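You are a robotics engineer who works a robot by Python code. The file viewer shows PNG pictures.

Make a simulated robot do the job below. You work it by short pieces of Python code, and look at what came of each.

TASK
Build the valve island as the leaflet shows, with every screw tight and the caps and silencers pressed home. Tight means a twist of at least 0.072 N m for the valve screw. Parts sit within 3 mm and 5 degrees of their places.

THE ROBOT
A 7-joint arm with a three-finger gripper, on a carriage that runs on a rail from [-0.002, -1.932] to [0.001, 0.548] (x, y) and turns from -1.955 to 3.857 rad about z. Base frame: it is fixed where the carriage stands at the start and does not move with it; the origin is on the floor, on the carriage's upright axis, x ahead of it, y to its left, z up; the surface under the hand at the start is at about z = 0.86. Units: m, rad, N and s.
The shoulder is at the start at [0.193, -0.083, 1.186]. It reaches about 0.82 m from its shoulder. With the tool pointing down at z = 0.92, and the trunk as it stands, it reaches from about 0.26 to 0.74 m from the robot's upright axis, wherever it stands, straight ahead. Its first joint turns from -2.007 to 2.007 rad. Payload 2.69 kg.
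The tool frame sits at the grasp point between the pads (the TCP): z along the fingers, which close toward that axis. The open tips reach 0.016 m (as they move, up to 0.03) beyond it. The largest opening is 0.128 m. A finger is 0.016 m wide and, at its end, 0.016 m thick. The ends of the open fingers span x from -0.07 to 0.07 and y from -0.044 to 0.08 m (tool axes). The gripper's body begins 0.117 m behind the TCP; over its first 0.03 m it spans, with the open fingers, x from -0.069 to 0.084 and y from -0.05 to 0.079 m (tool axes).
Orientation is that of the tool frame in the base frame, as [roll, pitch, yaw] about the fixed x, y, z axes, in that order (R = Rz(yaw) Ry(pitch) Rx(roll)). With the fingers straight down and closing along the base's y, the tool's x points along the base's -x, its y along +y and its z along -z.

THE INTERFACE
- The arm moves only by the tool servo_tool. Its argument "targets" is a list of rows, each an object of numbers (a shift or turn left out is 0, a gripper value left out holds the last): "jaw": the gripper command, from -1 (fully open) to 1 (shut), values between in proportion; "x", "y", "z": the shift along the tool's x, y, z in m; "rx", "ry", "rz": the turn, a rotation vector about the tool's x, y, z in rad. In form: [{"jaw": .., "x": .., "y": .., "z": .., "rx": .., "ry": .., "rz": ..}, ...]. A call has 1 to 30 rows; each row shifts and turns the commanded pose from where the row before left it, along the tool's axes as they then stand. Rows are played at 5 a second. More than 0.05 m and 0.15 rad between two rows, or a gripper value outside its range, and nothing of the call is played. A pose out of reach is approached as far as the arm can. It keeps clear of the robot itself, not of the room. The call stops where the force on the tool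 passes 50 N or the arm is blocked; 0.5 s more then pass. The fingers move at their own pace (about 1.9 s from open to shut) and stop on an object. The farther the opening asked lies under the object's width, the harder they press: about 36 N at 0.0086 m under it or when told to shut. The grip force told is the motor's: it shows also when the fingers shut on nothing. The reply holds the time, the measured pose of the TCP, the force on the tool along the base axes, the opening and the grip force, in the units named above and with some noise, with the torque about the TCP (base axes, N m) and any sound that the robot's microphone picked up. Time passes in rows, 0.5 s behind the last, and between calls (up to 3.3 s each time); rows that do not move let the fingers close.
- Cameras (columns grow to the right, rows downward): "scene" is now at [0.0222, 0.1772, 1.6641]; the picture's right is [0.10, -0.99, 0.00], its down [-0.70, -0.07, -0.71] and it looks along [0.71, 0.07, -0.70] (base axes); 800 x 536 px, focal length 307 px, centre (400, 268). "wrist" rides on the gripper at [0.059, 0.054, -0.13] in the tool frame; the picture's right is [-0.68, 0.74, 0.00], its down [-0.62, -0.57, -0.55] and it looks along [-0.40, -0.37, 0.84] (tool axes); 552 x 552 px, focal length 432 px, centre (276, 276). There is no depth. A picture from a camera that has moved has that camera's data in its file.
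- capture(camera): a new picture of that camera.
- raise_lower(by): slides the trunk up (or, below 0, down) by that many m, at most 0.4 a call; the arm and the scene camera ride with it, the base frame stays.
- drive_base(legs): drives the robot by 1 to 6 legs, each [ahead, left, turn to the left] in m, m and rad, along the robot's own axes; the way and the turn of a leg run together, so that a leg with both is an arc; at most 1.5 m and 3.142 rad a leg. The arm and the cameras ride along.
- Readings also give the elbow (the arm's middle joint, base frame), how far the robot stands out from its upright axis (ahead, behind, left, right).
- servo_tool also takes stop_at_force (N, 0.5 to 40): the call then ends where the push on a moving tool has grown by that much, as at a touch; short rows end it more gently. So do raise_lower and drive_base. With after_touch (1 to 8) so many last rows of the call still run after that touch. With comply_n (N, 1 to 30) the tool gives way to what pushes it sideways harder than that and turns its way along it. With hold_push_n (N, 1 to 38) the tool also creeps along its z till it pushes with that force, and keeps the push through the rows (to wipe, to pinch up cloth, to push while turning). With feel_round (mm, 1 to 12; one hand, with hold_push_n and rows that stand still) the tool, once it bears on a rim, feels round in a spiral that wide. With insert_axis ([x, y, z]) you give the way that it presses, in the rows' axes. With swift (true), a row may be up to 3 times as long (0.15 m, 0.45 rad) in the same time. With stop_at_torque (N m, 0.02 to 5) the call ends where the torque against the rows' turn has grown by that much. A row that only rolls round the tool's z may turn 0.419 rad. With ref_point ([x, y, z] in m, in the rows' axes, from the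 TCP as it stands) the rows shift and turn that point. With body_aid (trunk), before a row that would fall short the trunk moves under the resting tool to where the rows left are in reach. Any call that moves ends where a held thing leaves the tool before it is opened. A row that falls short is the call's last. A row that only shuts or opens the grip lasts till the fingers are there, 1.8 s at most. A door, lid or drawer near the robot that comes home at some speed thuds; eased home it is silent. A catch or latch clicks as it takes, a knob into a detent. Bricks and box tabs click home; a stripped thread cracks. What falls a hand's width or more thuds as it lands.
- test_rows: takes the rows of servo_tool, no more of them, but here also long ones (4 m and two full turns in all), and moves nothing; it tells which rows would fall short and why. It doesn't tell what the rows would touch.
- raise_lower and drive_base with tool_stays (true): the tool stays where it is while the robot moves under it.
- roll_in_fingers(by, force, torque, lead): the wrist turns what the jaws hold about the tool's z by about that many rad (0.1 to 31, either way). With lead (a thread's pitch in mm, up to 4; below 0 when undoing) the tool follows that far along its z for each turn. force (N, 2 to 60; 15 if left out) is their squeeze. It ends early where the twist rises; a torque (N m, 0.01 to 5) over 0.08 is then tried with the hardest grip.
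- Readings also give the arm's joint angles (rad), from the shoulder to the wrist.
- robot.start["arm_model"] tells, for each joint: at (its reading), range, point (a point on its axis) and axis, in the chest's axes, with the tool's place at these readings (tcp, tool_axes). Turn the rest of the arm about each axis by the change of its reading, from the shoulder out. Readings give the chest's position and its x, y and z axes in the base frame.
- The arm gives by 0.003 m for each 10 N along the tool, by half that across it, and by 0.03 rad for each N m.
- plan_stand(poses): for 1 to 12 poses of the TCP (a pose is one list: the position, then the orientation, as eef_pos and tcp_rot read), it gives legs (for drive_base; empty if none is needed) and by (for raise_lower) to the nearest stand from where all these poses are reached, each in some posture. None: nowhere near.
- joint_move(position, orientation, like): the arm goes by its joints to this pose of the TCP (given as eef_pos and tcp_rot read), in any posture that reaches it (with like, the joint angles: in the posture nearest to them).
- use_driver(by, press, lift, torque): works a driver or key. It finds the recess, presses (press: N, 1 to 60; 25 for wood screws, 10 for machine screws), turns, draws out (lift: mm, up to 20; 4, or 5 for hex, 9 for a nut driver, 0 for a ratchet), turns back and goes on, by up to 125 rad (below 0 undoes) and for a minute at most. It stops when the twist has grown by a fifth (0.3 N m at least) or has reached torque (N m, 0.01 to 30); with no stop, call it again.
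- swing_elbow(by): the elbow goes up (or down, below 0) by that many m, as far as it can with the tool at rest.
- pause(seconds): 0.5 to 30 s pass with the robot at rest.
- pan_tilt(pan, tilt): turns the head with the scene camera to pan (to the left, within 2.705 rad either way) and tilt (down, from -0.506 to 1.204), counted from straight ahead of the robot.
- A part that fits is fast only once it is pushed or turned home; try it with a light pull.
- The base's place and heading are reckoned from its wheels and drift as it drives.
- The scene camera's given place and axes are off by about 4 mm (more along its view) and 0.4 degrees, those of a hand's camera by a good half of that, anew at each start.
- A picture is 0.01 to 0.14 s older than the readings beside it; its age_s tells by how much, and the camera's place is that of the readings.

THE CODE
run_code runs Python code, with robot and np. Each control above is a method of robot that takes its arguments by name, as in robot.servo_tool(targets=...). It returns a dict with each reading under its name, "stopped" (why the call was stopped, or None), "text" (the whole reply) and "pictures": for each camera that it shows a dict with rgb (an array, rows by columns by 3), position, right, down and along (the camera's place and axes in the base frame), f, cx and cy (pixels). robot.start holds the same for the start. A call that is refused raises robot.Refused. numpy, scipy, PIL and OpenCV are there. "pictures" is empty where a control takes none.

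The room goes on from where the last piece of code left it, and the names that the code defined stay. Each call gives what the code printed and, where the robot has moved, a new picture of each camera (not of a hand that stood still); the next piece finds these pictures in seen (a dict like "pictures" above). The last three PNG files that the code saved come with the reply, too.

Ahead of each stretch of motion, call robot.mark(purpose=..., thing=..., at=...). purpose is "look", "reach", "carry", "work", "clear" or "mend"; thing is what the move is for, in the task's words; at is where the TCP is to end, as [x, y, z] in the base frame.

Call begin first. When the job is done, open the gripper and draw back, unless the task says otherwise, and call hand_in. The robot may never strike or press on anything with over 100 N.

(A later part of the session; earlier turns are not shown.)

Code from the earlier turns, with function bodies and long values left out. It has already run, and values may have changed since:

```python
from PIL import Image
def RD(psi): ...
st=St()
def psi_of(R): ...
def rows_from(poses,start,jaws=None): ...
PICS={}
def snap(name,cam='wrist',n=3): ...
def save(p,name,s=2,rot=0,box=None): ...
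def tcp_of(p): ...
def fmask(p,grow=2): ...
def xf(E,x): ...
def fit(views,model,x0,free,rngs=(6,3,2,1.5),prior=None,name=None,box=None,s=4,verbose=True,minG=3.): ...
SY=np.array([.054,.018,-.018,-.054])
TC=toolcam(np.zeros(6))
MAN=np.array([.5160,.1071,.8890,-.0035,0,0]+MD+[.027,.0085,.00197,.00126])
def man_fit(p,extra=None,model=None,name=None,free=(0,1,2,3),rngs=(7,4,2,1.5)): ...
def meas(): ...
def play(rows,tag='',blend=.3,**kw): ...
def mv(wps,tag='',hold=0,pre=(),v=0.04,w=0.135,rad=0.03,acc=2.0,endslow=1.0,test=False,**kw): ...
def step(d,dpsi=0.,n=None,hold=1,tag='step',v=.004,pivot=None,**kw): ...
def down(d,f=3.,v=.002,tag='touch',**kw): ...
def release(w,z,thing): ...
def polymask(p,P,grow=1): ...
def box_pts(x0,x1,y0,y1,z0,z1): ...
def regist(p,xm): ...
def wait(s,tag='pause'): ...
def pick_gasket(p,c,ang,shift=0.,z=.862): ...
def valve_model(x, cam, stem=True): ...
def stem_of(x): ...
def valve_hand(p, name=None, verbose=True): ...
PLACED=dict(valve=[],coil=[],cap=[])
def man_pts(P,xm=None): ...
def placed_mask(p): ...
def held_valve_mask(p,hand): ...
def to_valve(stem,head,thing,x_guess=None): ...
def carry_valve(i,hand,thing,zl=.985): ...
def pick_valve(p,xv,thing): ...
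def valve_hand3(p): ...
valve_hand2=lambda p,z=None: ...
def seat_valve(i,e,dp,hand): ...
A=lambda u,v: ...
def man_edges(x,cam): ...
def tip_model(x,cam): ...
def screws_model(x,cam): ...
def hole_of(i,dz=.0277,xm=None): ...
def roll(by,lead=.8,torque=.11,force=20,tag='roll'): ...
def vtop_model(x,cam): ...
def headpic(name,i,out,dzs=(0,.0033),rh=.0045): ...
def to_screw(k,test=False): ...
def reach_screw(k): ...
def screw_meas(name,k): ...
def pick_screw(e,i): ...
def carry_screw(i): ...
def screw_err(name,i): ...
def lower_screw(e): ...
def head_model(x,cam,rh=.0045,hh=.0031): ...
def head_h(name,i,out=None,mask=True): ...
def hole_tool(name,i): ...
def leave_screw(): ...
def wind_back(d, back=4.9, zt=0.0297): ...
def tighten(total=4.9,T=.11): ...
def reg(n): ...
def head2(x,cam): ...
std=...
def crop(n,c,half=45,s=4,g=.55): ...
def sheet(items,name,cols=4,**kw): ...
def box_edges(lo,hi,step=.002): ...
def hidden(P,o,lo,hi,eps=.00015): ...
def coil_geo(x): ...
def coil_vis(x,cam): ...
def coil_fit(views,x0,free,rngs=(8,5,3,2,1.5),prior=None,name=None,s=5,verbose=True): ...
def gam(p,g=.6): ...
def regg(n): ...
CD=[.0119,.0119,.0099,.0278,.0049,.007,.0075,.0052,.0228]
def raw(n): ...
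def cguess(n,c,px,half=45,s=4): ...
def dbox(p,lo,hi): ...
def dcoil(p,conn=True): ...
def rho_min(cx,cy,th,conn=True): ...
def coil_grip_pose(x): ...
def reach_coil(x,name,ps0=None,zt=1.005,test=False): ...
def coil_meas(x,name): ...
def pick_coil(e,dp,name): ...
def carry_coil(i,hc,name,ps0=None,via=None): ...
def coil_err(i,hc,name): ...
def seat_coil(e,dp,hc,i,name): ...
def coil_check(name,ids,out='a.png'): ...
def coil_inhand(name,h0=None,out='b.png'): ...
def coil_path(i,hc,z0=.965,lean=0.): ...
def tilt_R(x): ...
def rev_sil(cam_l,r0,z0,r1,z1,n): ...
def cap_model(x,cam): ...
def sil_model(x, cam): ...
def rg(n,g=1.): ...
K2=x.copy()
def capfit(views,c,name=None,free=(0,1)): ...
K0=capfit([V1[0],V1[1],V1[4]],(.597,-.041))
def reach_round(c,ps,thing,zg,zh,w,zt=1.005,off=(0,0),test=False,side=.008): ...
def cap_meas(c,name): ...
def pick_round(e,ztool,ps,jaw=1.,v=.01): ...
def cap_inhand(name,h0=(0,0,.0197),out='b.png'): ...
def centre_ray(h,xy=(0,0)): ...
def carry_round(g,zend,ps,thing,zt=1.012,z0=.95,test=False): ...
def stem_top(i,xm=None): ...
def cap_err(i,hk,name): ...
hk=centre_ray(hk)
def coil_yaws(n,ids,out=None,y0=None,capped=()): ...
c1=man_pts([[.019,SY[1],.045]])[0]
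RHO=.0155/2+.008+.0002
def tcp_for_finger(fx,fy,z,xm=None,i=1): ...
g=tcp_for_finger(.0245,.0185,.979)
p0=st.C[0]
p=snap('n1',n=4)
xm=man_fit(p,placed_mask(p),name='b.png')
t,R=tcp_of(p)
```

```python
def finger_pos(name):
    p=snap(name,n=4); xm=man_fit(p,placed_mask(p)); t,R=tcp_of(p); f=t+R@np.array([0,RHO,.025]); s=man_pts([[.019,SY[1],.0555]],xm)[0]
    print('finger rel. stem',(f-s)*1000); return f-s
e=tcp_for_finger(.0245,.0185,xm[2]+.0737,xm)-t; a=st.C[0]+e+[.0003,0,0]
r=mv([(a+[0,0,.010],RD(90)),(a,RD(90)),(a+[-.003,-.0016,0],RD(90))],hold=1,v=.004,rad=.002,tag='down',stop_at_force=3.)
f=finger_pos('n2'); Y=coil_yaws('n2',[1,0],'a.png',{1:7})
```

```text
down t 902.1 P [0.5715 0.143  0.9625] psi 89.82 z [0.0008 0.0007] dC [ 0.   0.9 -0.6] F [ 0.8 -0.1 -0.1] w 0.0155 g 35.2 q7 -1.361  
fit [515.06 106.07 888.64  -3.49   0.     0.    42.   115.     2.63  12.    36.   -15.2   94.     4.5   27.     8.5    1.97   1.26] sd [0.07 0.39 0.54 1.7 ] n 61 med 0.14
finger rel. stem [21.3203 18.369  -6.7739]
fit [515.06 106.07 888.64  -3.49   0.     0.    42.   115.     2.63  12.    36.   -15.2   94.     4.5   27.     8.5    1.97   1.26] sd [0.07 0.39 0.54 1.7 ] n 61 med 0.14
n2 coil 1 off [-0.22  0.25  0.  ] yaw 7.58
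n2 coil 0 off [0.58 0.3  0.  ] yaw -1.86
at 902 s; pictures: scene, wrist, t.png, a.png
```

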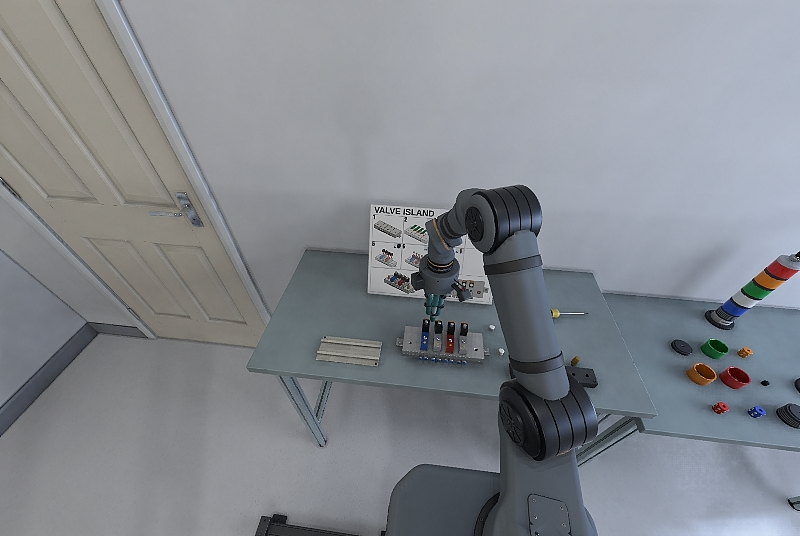

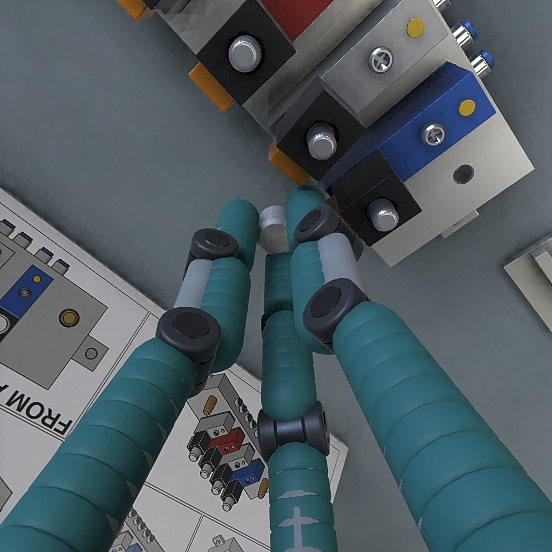

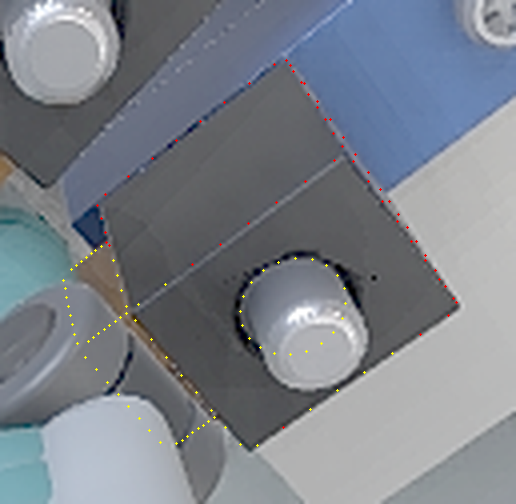

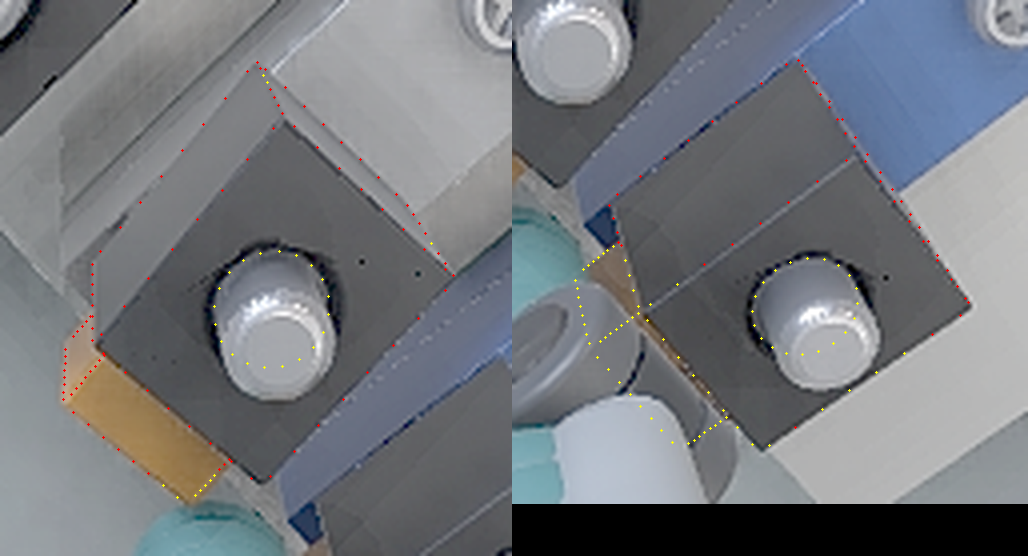

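```python
r=step([-.0002,-.0025,0],v=.001,hold=2,tag='nudge',stop_at_force=3.)
f=finger_pos('n3'); Y=coil_yaws('n3',[0,1],'a.png',{1:2})
```

```text
nudge t 903.3 P [0.5706 0.1419 0.9642] psi 89.78 z [0.0013 0.0004] dC [-0.4  1.6  0.7] F [ 0.26 -0.19 -0.3 ] w 0.0155 g 35.7 q7 -1.363  
fit [514.83 107.99 890.49  -3.19   0.     0.    42.   115.     2.63  12.    36.   -15.2   94.     4.5   27.     8.5    1.97   1.26] sd [0.06 0.2  0.28 0.95] n 87 med 0.15
finger rel. stem [20.7771 15.6956 -6.3301]
fit [514.83 107.99 890.49  -3.19   0.     0.    42.   115.     2.63  12.    36.   -15.2   94.     4.5   27.     8.5    1.97   1.26] sd [0.06 0.2  0.28 0.95] n 87 med 0.15
n3 coil 0 off [0.61 0.23 0.  ] yaw -1.82
n3 coil 1 off [-0.08  0.06  0.  ] yaw -0.34
at 903 s; pictures: scene, wrist, t.png, a.png
```

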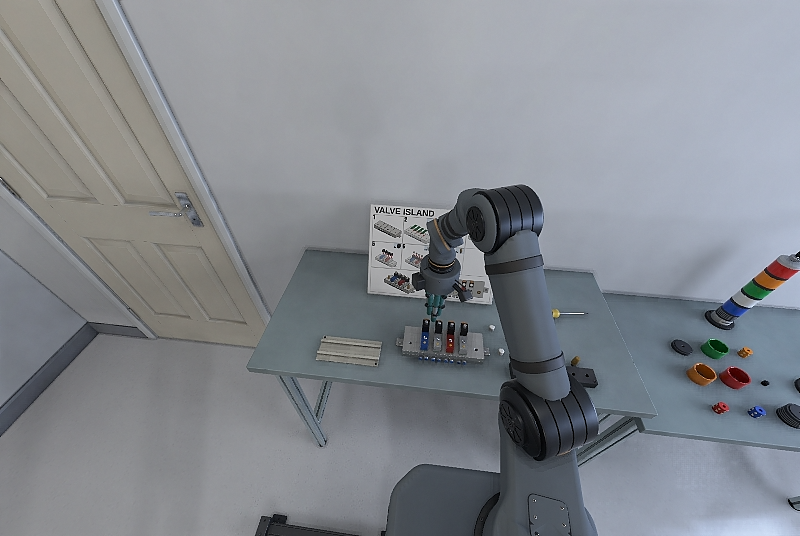

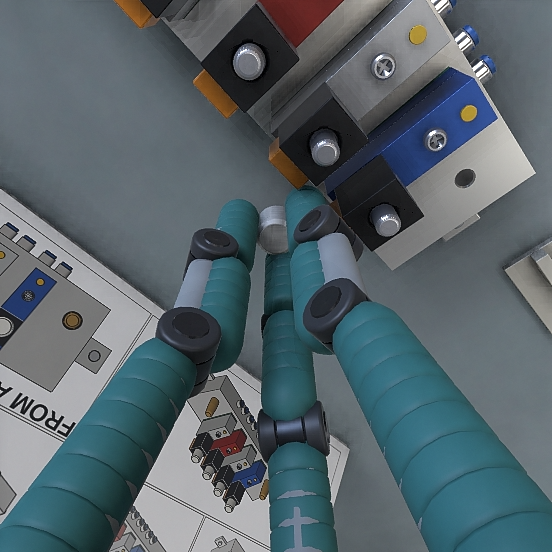

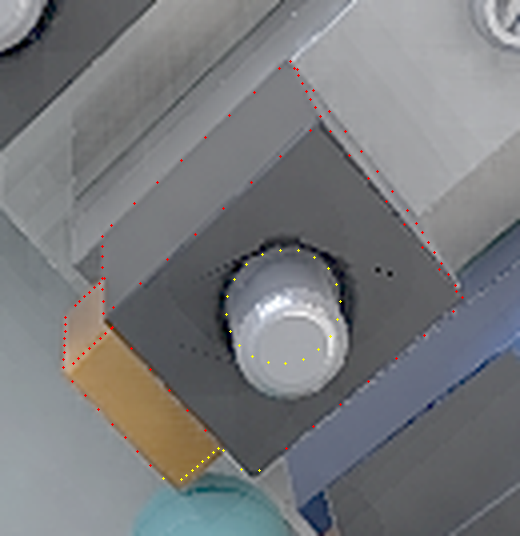

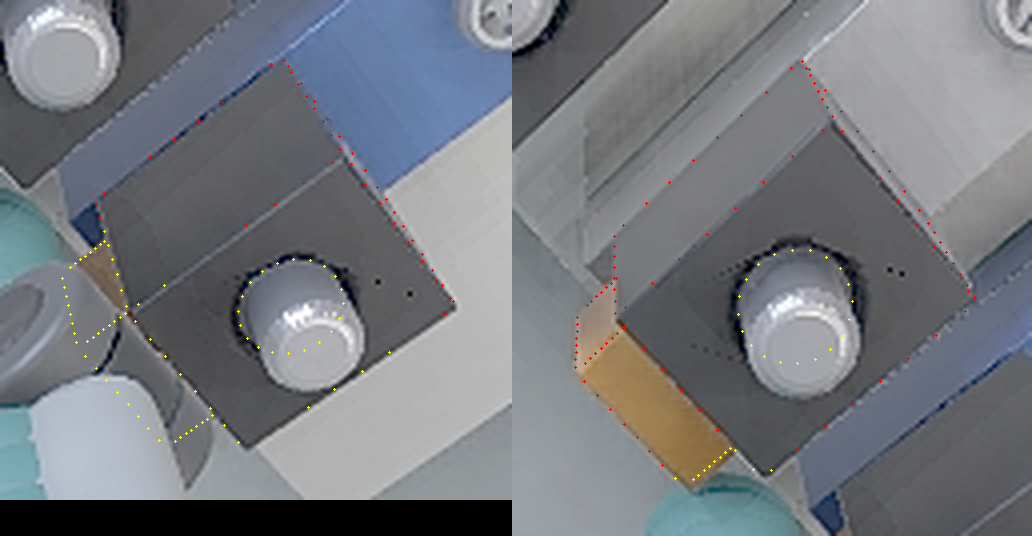

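```python
g=stem_top(1)+[0,0,.006+.0138+hk[2]]; p0=st.C[0]
robot.mark(purpose='carry',thing='cap',at=[g[0],g[1],.977])
a=p0+[.004,.0025,0]
r=mv([(a,RD(89.8)),(a+[.001,0,.022],RD(89.8)),(np.array([a[0]-.008,a[1]-.004,1.002]),RD(78)),(g+[.006,.003,.007],RD(47)),(g,RD(42.6))],hold=2,v=.02,rad=.012,acc=3,endslow=1.,tag='carry')
e=cap_err(1,hk,'hk1'); Y=coil_yaws('hk1',[3,2,1,0])
```

```text
carry t 906.0 P [0.5348 0.1244 0.9928] psi 42.80 z [-0.0005 -0.0021] dC [ 0.1 -0.4  0.3] F [-0.03 -0.01 -0.01] w 0.0155 g 35.9 q7 -0.553  
fit [515.88 107.28 890.29  -2.38   0.     0.    42.   115.     2.63  12.    36.   -15.2   94.     4.5   27.     8.5    1.97   1.26] sd [0.04 0.03 0.06 0.47] n 173 med 0.16
fit [516.21 125.05 917.99  -4.63   0.     0.  ] sd [0.04 0.07 3.03] n 73 med 0.17
stem by valve - by manifold [ 0.2813 -0.271  -0.    ]
e [ 0.3422  1.2658 -6.4208]
fit [515.88 107.28 890.29  -2.38   0.     0.    42.   115.     2.63  12.    36.   -15.2   94.     4.5   27.     8.5    1.97   1.26] sd [0.04 0.03 0.06 0.47] n 173 med 0.16
hk1 coil 3 off [ 0.85 -0.02  0.  ] yaw -2.01
hk1 coil 2 off [0.89 0.31 0.  ] yaw -0.90
hk1 coil 1 off [ 0.03 -0.36  0.  ] yaw 0.65
hk1 coil 0 off [ 0.86 -0.03  0.  ] yaw -1.47
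at 906 s; pictures: scene, wrist, a.png, c.png
```

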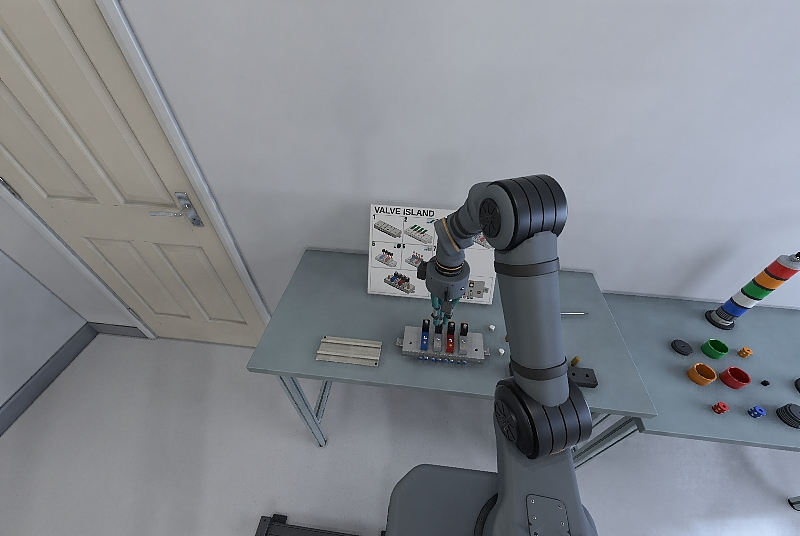

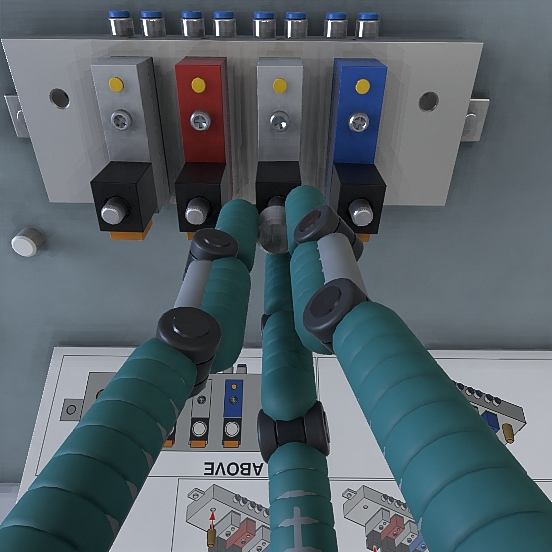

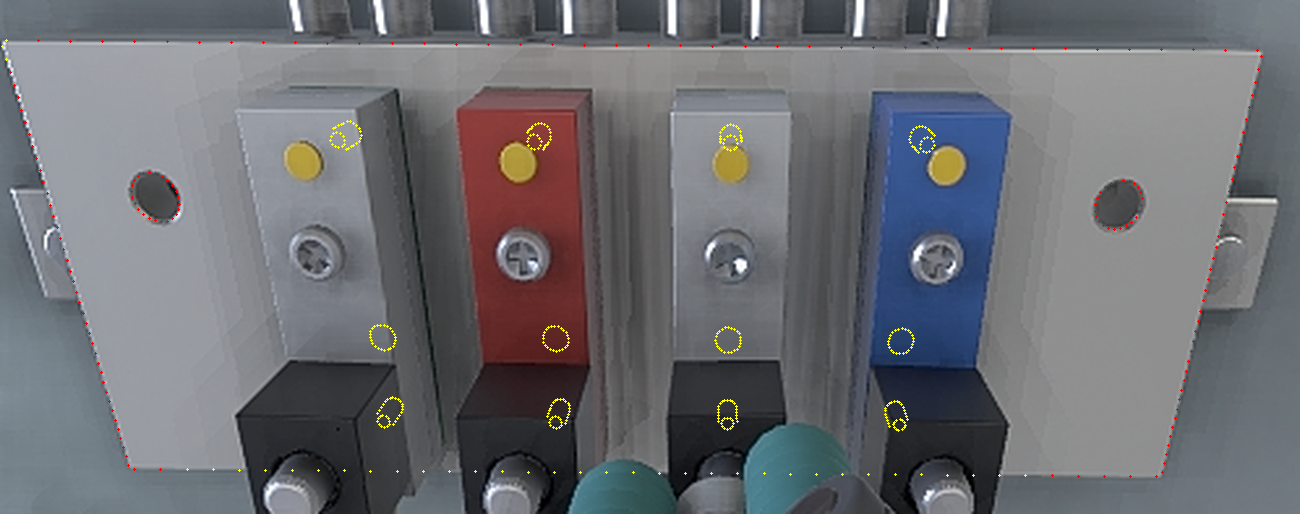

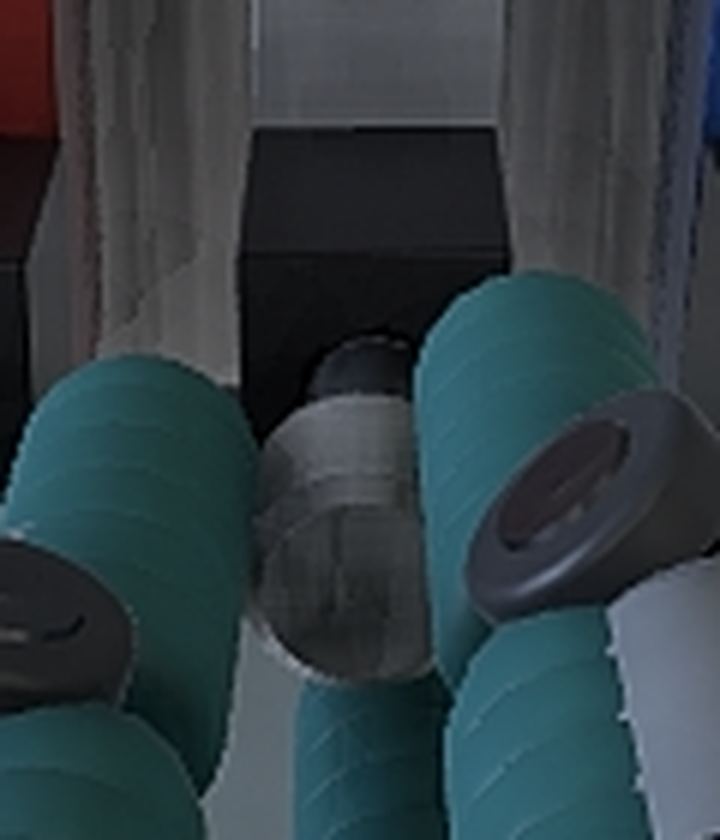

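```python
def set_on(e,depth,f=5.,v=.002):
    pm,Rm=meas(); p0=st.C[0]; R0=st.C[1]; d=np.array([e[0],e[1],0])+.5*(pm-p0)*[1,1,0]
    n=int(np.ceil(depth/v)); poses=[(p0+d-[0,0,.0005],R0)]+[(p0+d-[0,0,.0005+depth*(i+1)/n],R0) for i in range(n)]
    return play(rows_from(poses,st.C),'set on',stop_at_force=f)
def extra(r): return [s for s in r['text'].split('\n') if not s.startswith(std)]
def cap_depth(i,name,hk):
    p=snap(name,n=4); xm=man_fit(p,placed_mask(p)); t,R=tcp_of(p); s=stem_top(i,xm)
    h=centre_ray(cap_inhand(name+'h',hk),hk[:2]); b=t+R@(h+[0,0,.0138]); print('cap z in hand %.1f'%(h[2]*1000),'rim - stem top',(b-s)*1000,' rim over coil %.1f'%((b[2]-xm[2]-.0555)*1000)); return b[2]-xm[2]-.0555
r=set_on(e,.018); print(extra(r)); cap_depth(1,'pk1',hk)
```

```text
set on t 908.7 P [0.5338 0.1254 0.9772] psi 42.48 z [-0.0013 -0.0056] dC [-1.2 -0.3 -0. ] F [-0.4 -0.7  1.4] w 0.0155 g 35.3 q7 -0.524 STOP: stopped in row 10: the force on the tool changed by as much as was asked; the commanded pose now lies on the row's line, as far along as the tool got ['heard: snap']
['heard: snap', "stopped in row 10: the force on the tool changed by as much as was asked; the commanded pose now lies on the row's line, as far along as the tool got"]
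fit [513.65 107.02 890.53  -0.79   0.     0.    42.   115.     2.63  12.    36.   -15.2   94.     4.5   27.     8.5    1.97   1.26] sd [0.03 0.03 0.06 0.42] n 160 med 0.13
fit [533.23 125.03 959.69   0.     0.     0.     8.    13.8    1.5 ] sd [0.66 0.12 1.34] n 22 med 0.12
in hand [-0.2404 -0.1077 18.5054]
cap z in hand 18.0 rim - stem top [ 0.305  -0.0564 -9.3718]  rim over coil 0.3
at 909 s; pictures: scene, wrist, b.png
```

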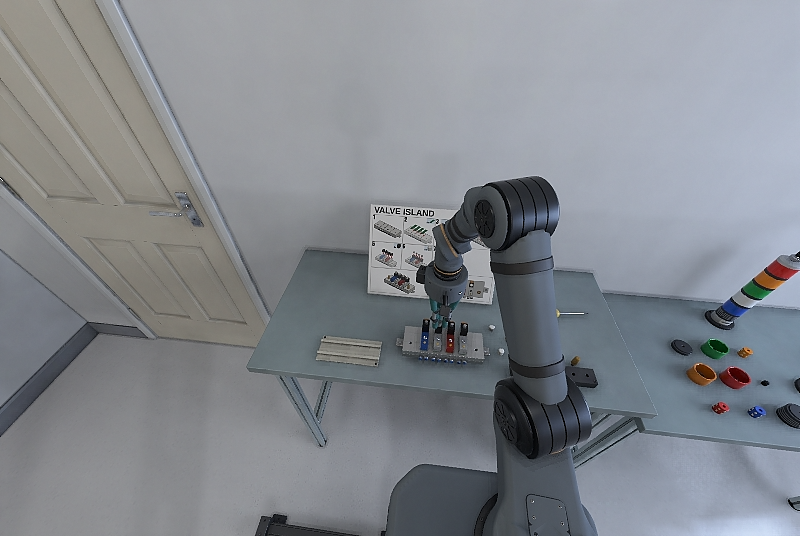

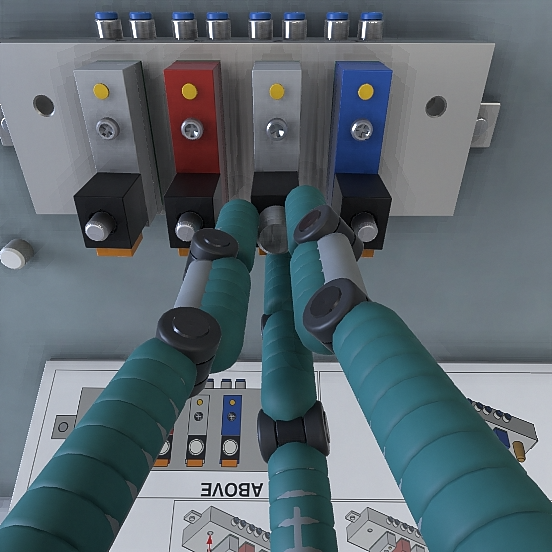

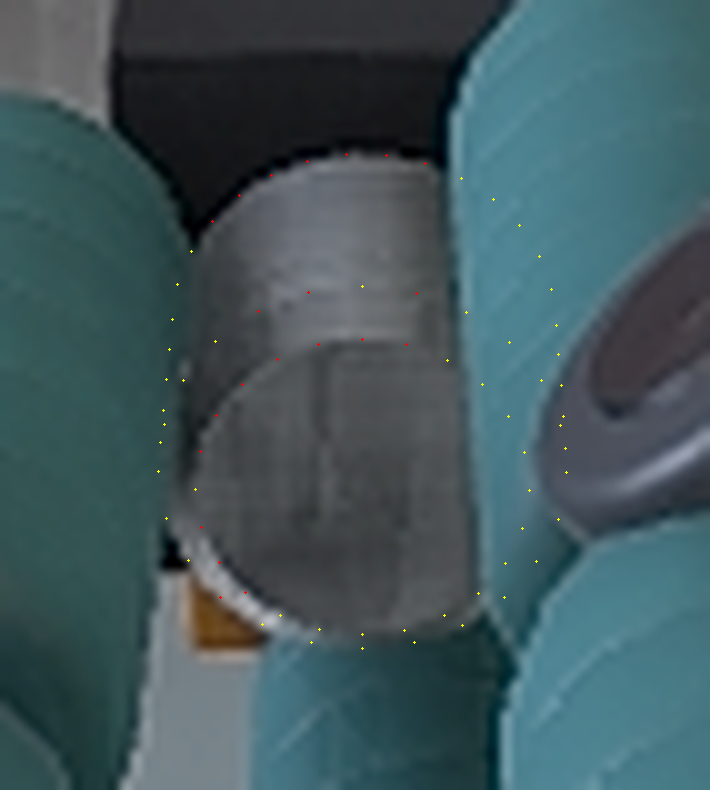

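```python
robot.mark(purpose='work',thing='cap',at=list(st.C[0]))
r=down(.006,f=15.,v=.0015,tag='press'); print(extra(r))
r=step([0,0,.003],v=.001,hold=0,tag='pull',stop_at_force=3.); print(extra(r))
cap_depth(1,'pk1b',hk)
```

```text
press t 910.3 P [0.5338 0.1255 0.9773] psi 42.48 z [-0.0025 -0.0046] dC [-1.2 -0.2  0. ] F [-1.6 -0.1  4. ] w 0.0155 g 35.7 q7 -0.527 STOP: stopped in row 4: the force on the tool changed by as much as was asked; the commanded pose now lies on the row's line, as far along as the tool got 
["stopped in row 4: the force on the tool changed by as much as was asked; the commanded pose now lies on the row's line, as far along as the tool got"]
pull t 911.5 P [0.5337 0.1255 0.9772] psi 42.49 z [-0.0014 -0.0054] dC [-1.2 -0.2  0. ] F [ 0.2 -0.4 -0.7] w 0.0155 g 36.1 q7 -0.524 STOP: stopped in row 3: the force on the tool changed by as much as was asked; the commanded pose now lies on the row's line, as far along as the tool got 
["stopped in row 3: the force on the tool changed by as much as was asked; the commanded pose now lies on the row's line, as far along as the tool got"]
fit [513.6  107.03 890.5   -0.63   0.     0.    42.   115.     2.63  12.    36.   -15.2   94.     4.5   27.     8.5    1.97   1.26] sd [0.03 0.03 0.06 0.44] n 159 med 0.14
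fit [533.21 125.1  959.65   0.     0.     0.     8.    13.8    1.5 ] sd [0.65 0.11 1.31] n 24 med 0.12
in hand [-0.2438 -0.1263 18.5265]
cap z in hand 18.0 rim - stem top [ 0.3171 -0.0037 -9.3499]  rim over coil 0.4
at 911 s; pictures: scene, wrist, b.png
```

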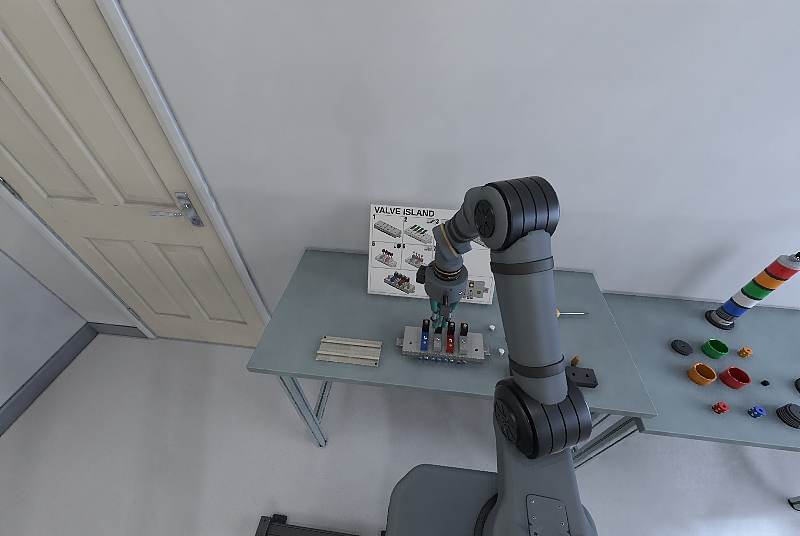

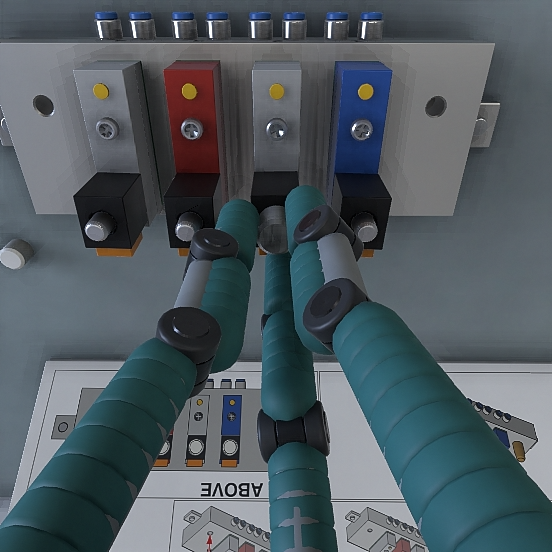

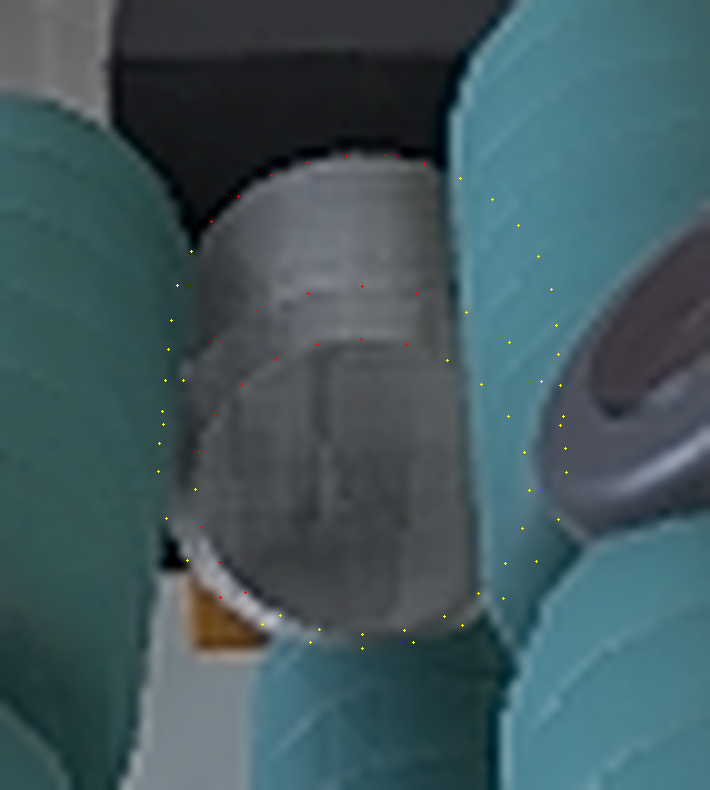

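```python
release(.020,1.003,'cap'); PLACED['cap']=[1]
p=snap('kk1',n=4); save(p,'a.png',4,box=(150,130,420,280))
r=reach_round(K0,42.6,'cap',.8925,.915,.026,zt=1.008)
e=cap_meas(K0,'k0')
```

```text
release t 912.8 P [0.5342 0.1269 1.0024] psi 42.52 z [ 0.0004 -0.0031] dC [-0.5  0.9 -0.4] F [-0.6  0.2  0.9] w 0.0195 g 0.1 q7 -0.552  
hover t 915.0 P [ 0.5965 -0.0454  0.9154] psi 42.57 z [-0.0016 -0.003 ] dC [-0.2 -0.8  0.3] F [-0.07  0.17 -0.12] w 0.0254 g 0.0 q7 -0.911  
fit [597.2  -45.05 872.18   0.     0.     0.     8.    13.8    1.5 ] sd [0.5  0.07 1.16] n 52 med 0.15
cap-tcp [  0.3883   1.192  -43.3557]
at 915 s; pictures: scene, wrist, a.png, b.png
```

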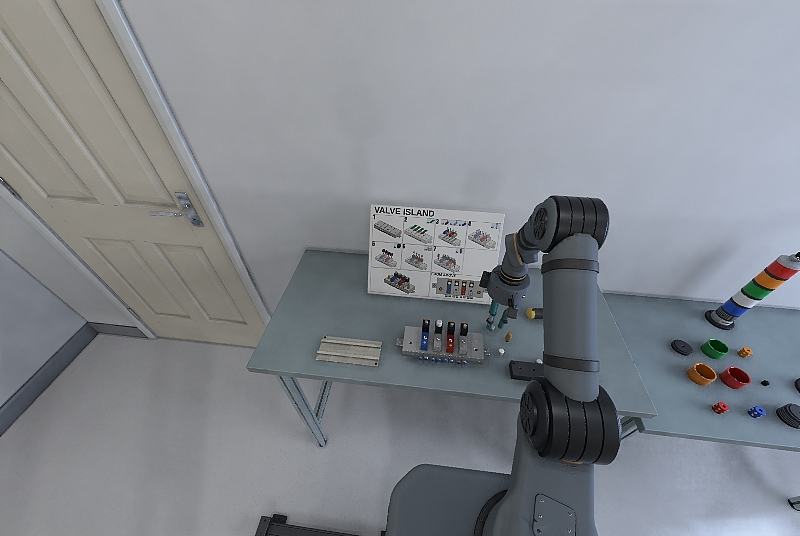

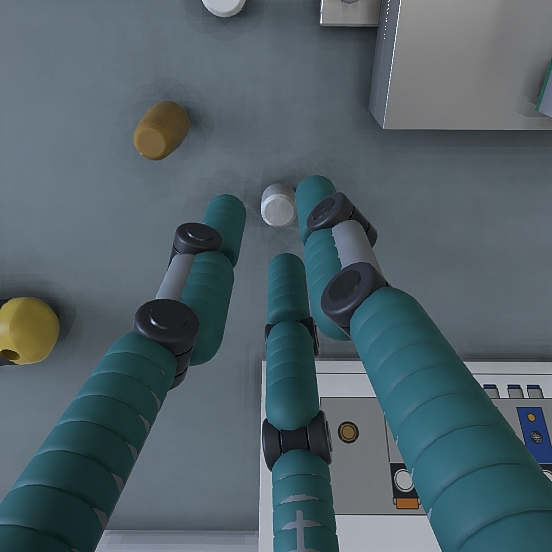

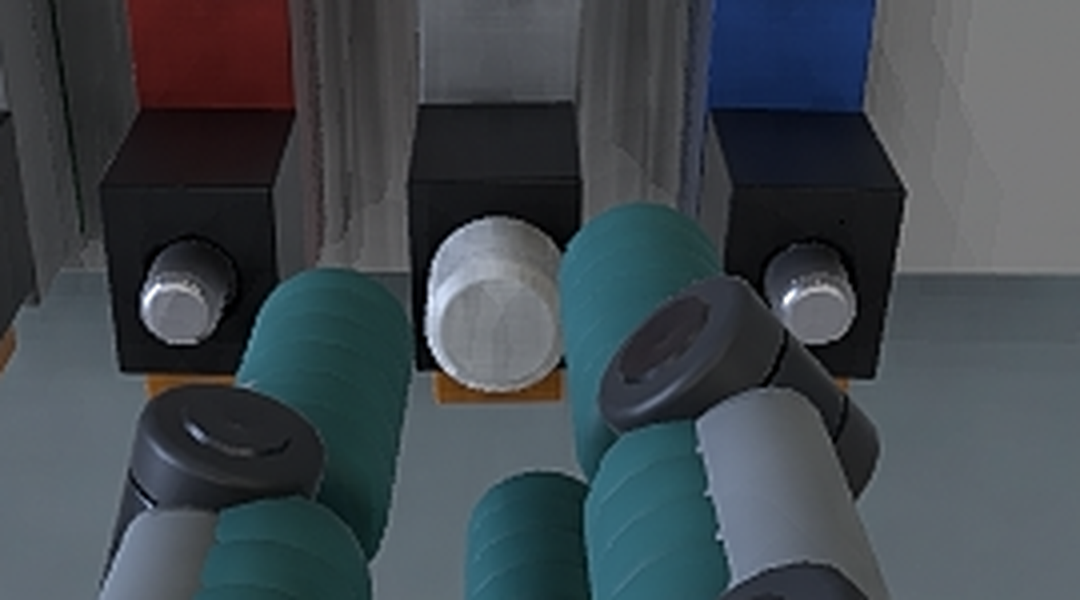

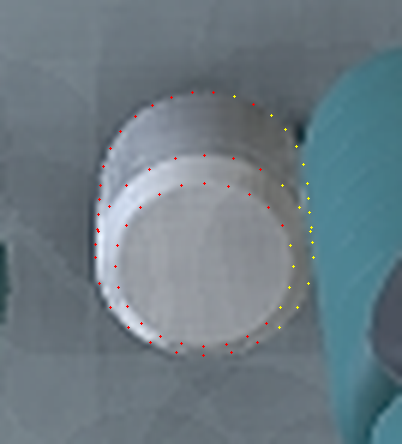

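```python
def cap_meas(c,name):
    p=snap(name,n=4); x=capfit([(p,p,fmask(p))],c,'b.png',free=(0,1)); t,R=tcp_of(p); print('cap-tcp',(x[:3]-t)*1000); return x[:3]-t
e=cap_meas(K0,'k0')
r=pick_round(e,.0197,42.6); hk=centre_ray(cap_inhand('k0g')); print(hk); hk[:2]=0
if .0145<r['gripper_width']<.017 and .016<hk[2]<.023:
    g=stem_top(0)+[0,0,.006+.0138+hk[2]]
    r=carry_round(g,.978,42.6,'cap'); e=cap_err(0,hk,'hk0')
```

```text
fit [596.68 -45.   873.4    0.     0.     0.     8.    13.8    1.5 ] sd [0.05 0.05] n 51 med 0.14
cap-tcp [ -0.1305   1.2361 -42.1396]
down t 916.4 P [ 0.596  -0.0442  0.8925] psi 42.58 z [-0.0024 -0.0035] dC [-0.3 -0.3 -0.2] F [ 1.1 -0.3 -0.6] w 0.0254 g 0.2 q7 -0.89  
grip t 917.6 P [ 0.5961 -0.0442  0.8925] psi 42.58 z [-0.0024 -0.0035] dC [-0.2 -0.2 -0.1] F [0.06 0.06 0.05] w 0.0155 g 35.6 q7 -0.89  
fit [595.47 -44.71 872.77   0.     0.     0.     8.    13.8    1.5 ] sd [0.6  0.11 1.19] n 20 med 0.09
in hand [-0.0049  0.1306 19.7558]
[-0.0001  0.0001  0.0199]
carry t 920.3 P [0.533  0.1617 0.9951] psi 42.65 z [-0.0007  0.0038] dC [-1.2  0.5  0.4] F [-0.19 -0.04 -0.17] w 0.0155 g 36.4 q7 -0.499  
fit [515.34 107.39 890.09  -0.47   0.     0.    42.   115.     2.63  12.    36.   -15.2   94.     4.5   27.     8.5    1.97   1.26] sd [0.07 0.18 0.66 0.55] n 101 med 0.17
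fit [515.39 161.44 917.79  -3.51   0.     0.  ] sd [0.04 0.08 3.61] n 73 med 0.20
stem by valve - by manifold [ 0.0333 -0.0017 -0.    ]
e [ 0.7966 -0.2088 -6.7529]
at 920 s; pictures: scene, wrist, b.png, a.png, c.png
```

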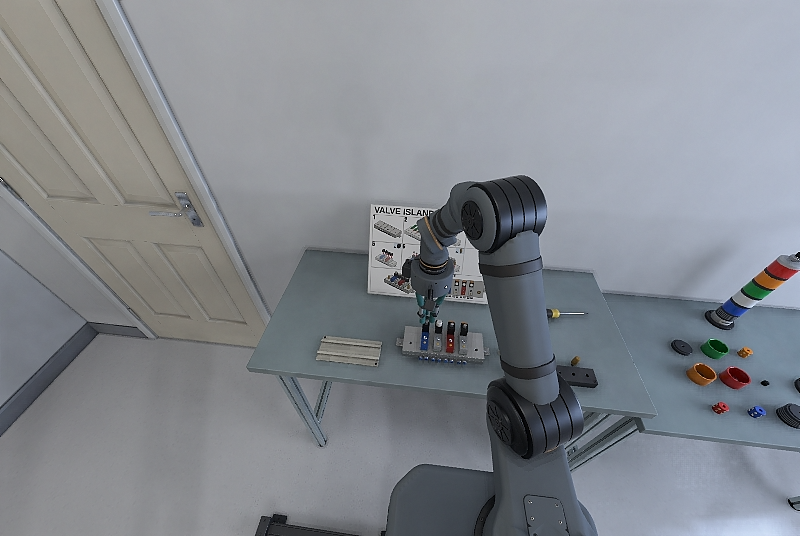

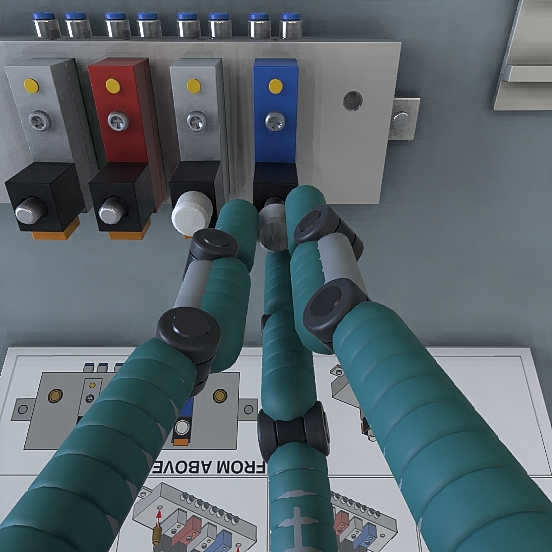

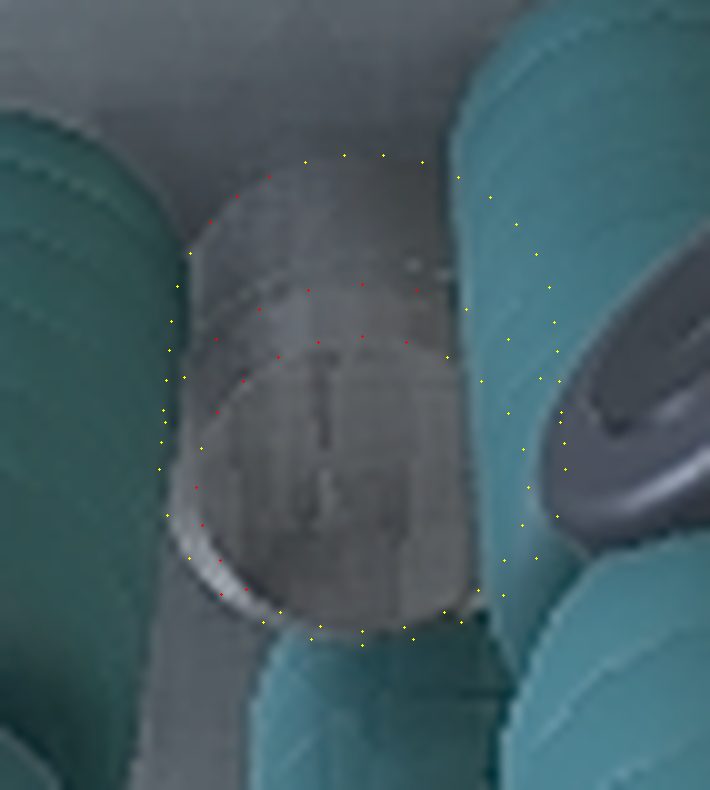

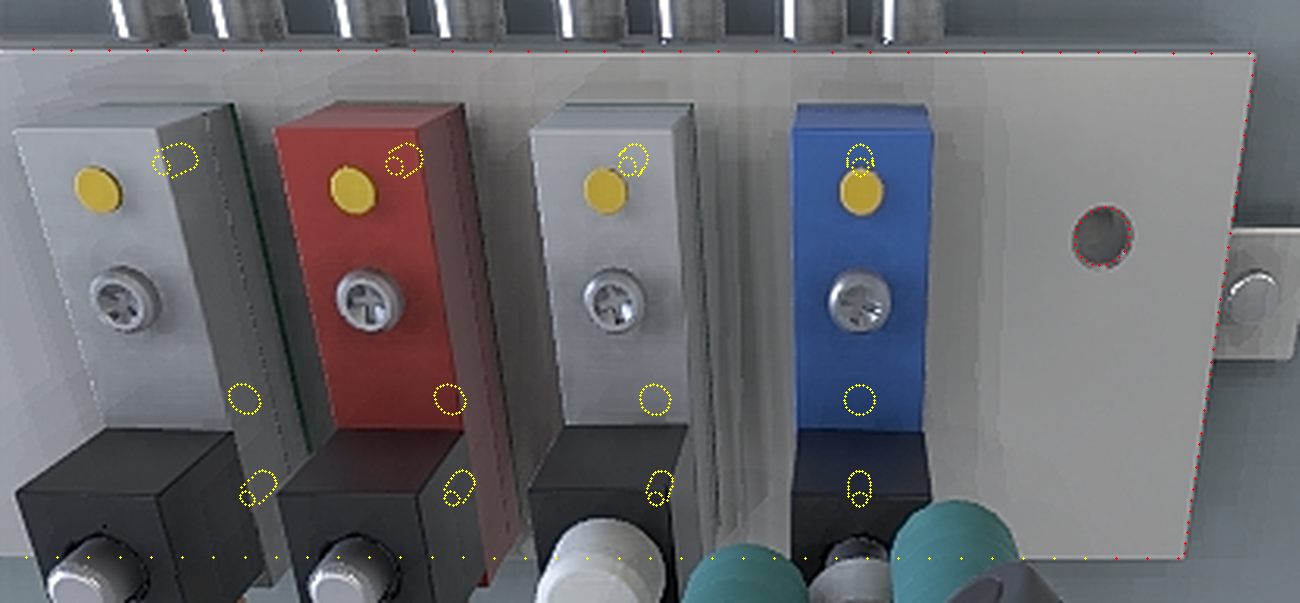

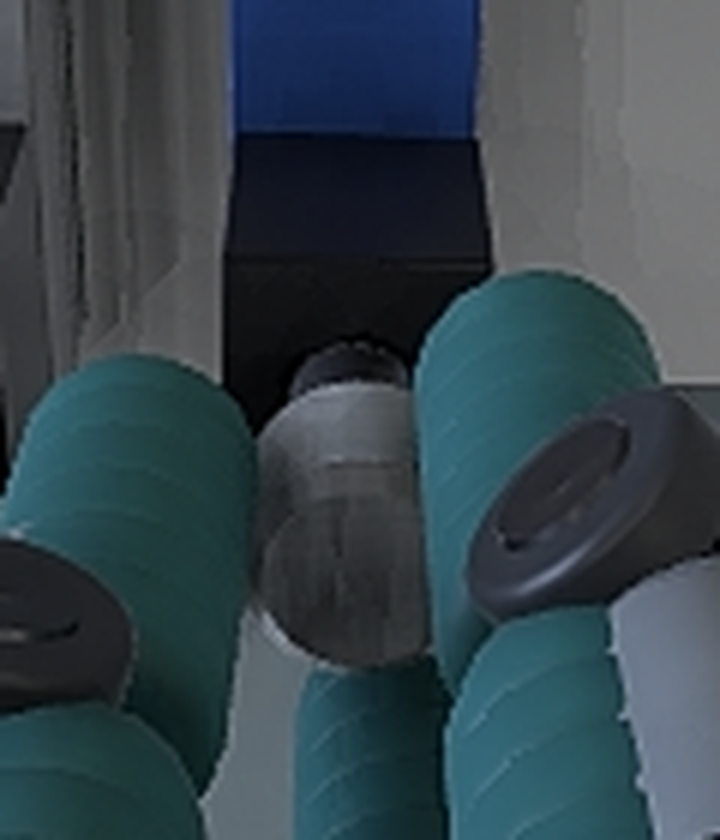

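```python
r=set_on(e,-e[2]+.0097+.005,f=12.); print(extra(r)); gap=cap_depth(0,'pk0',hk)
if 'snap' in r['text'] and gap<.0012:
    release(.020,1.004,'cap'); PLACED['cap'].append(0)
    p=snap('kk0',n=4); save(p,'a.png',4,box=(50,130,320,280))
    r=reach_round(K2,42.6,'cap',.8925,.915,.026,zt=1.008)
    e=cap_meas(K2,'k2')
```

```text
set on t 923.5 P [0.5339 0.1606 0.9793] psi 42.64 z [-0.0003  0.0031] dC [-0.4 -0.6 -0. ] F [-1.8 -0.3  2.7] w 0.0155 g 35.8 q7 -0.485 STOP: stopped in row 12: the force on the tool changed by as much as was asked; the commanded pose now lies on the row's line, as far along as the tool got ['heard: snap']
['heard: snap', "stopped in row 12: the force on the tool changed by as much as was asked; the commanded pose now lies on the row's line, as far along as the tool got"]
fit [514.64 107.71 889.2   -1.29   0.     0.    42.   115.     2.63  12.    36.   -15.2   94.     4.5   27.     8.5    1.97   1.26] sd [0.09 0.22 0.79 0.83] n 100 med 0.20
fit [534.32 161.12 959.16   0.     0.     0.     8.    13.8    1.5 ] sd [0.52 0.09 1.08] n 24 med 0.13
in hand [-0.151  -0.1135 20.1648]
cap z in hand 19.8 rim - stem top [ 0.4093 -0.5157 -8.6892]  rim over coil 1.0
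release t 925.2 P [0.536  0.161  1.0035] psi 42.64 z [0.0018 0.0031] dC [ 1.1 -0.1 -0.3] F [-0.6 -0.1 -0.1] w 0.0194 g 0.1 q7 -0.513  
hover t 927.9 P [ 0.5167 -0.0651  0.9133] psi 42.69 z [0.0002 0.0001] dC [ 0.4 -1.  -1.2] F [ 0.42  0.01 -0.01] w 0.0253 g 0.1 q7 -0.862  
fit [517.64 -63.36 873.4    0.     0.     0.     8.    13.8    1.5 ] sd [0.05 0.05] n 51 med 0.13
cap-tcp [  0.6616   1.6494 -40.4008]
at 928 s; pictures: scene, wrist, a.png, b.png
```

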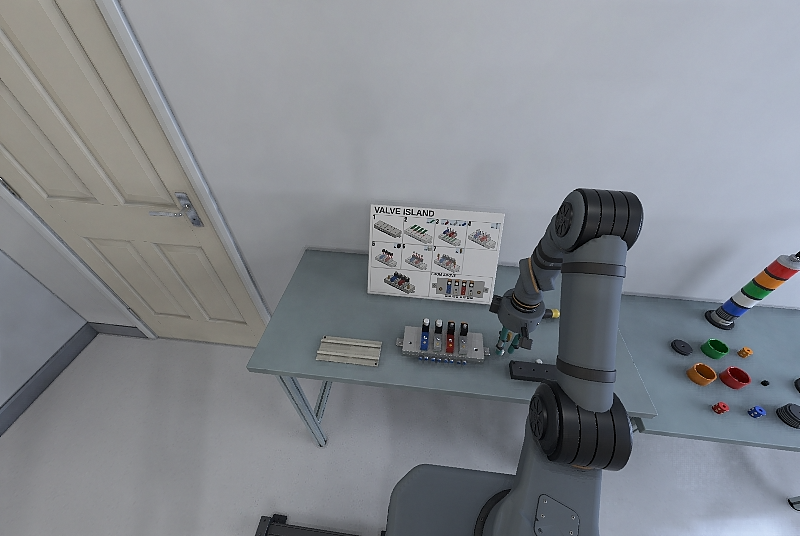

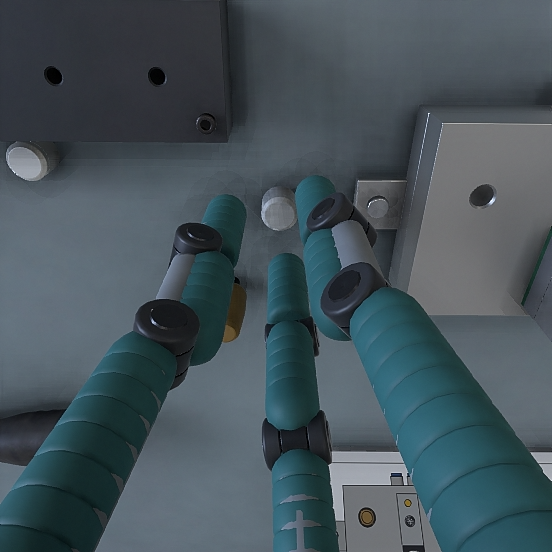

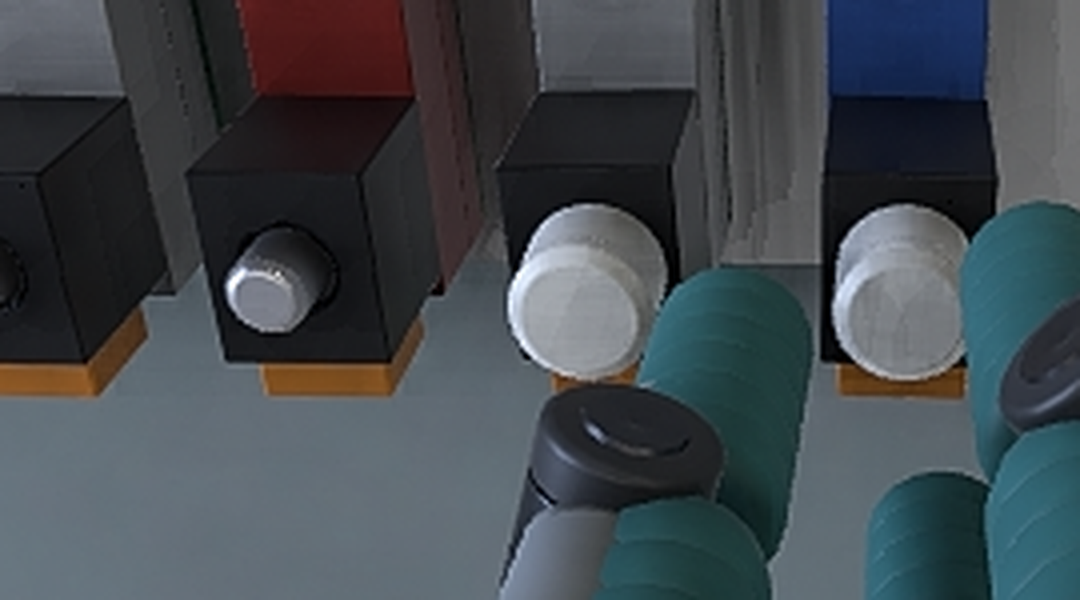

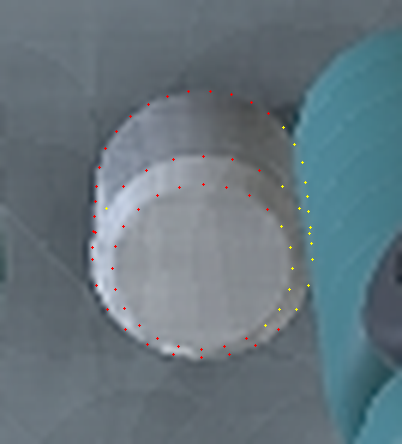

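```python
r=pick_round(e,.0197,42.6); hk=centre_ray(cap_inhand('k2g')); print(hk); hk[:2]=0
if .0145<r['gripper_width']<.017 and .016<hk[2]<.023:
    g=stem_top(2)+[0,0,.006+.0138+hk[2]]
    r=carry_round(g,.978,42.6,'cap'); e=cap_err(2,hk,'hk2'); Y=coil_yaws('hk2',[3,2,1,0],capped=(0,1)); Y=coil_yaws('kk0',[3,2,1,0],capped=(0,1)); Y=coil_yaws('kk1',[3,2,1,0],capped=(1,))
```

```text
down t 929.2 P [ 0.5166 -0.0625  0.8923] psi 42.70 z [-0.0006 -0.0007] dC [-0.4  0.2 -1. ] F [0.2 0.  0.4] w 0.0253 g 0.1 q7 -0.84  
grip t 930.3 P [ 0.5166 -0.0625  0.8923] psi 42.70 z [-0.0006 -0.0007] dC [-0.3  0.2 -0.7] F [-0.04 -0.13 -0.22] w 0.0158 g 35.8 q7 -0.84  
fit [517.99 -62.26 871.18   0.     0.     0.     8.    13.8    1.5 ] sd [0.91 0.12 1.86] n 24 med 0.15
in hand [-0.5128 -0.4079 21.0964]
[-0.      0.      0.0199]
carry t 932.8 P [0.5356 0.0898 0.9962] psi 42.81 z [ 0.0008 -0.0005] dC [0.8 0.6 1.2] F [0.17 0.16 0.19] w 0.0158 g 36.0 q7 -0.63  
fit [515.67 106.79 890.17  -0.1    0.     0.    42.   115.     2.63  12.    36.   -15.2   94.     4.5   27.     8.5    1.97   1.26] sd [0.03 0.03 0.06 0.44] n 173 med 0.17
fit [515.79  89.13 917.87  -0.35   0.     0.  ] sd [0.04 0.07 3.14] n 73 med 0.14
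stem by valve - by manifold [ 0.1248  0.3323 -0.    ]
e [-1.024  -0.3855 -7.8636]
fit [515.67 106.79 890.17  -0.1    0.     0.    42.   115.     2.63  12.    36.   -15.2   94.     4.5   27.     8.5    1.97   1.26] sd [0.03 0.03 0.06 0.44] n 173 med 0.17
hk2 coil 3 off [0.81 0.07 0.  ] yaw -1.96
hk2 coil 2 off [0.76 0.34 0.  ] yaw -1.40
hk2 coil 1 off [-0.07 -0.23  0.  ] yaw 1.10
hk2 coil 0 off [ 0.73 -0.05  0.  ] yaw -1.64
fit [516.54 106.76 889.92  -1.22   0.     0.    42.   115.     2.63  12.    36.   -15.2   94.     4.5   27.     8.5    1.97   1.26] sd [0.04 0.05 0.18 0.5 ] n 108 med 0.17
kk0 coil 3 off [ 0.8 -0.3  0. ] yaw -1.05
kk0 coil 2 off [0.82 0.35 0.  ] yaw -1.04
kk0 coil 1 off [0.01 0.08 0.  ] yaw 1.84
kk0 coil 0 off [ 0.87 -0.16  0.  ] yaw -2.46
fit [516.51 108.16 888.75  -1.18   0.     0.    42.   115.     2.63  12.    36.   -15.2   94.     4.5   27.     8.5    1.97   1.26] sd [0.04 0.03 0.06 0.59] n 177 med 0.20
kk1 coil 3 off [ 0.87 -0.03  0.  ] yaw -2.15
kk1 coil 2 off [1.  0.3 0. ] yaw -0.64
kk1 coil 1 off [ 0.11 -0.43  0.  ] yaw 0.07
kk1 coil 0 off [ 0.79 -0.13  0.  ] yaw -1.79
at 933 s; pictures: scene, wrist, b.png, a.png, c.png
```

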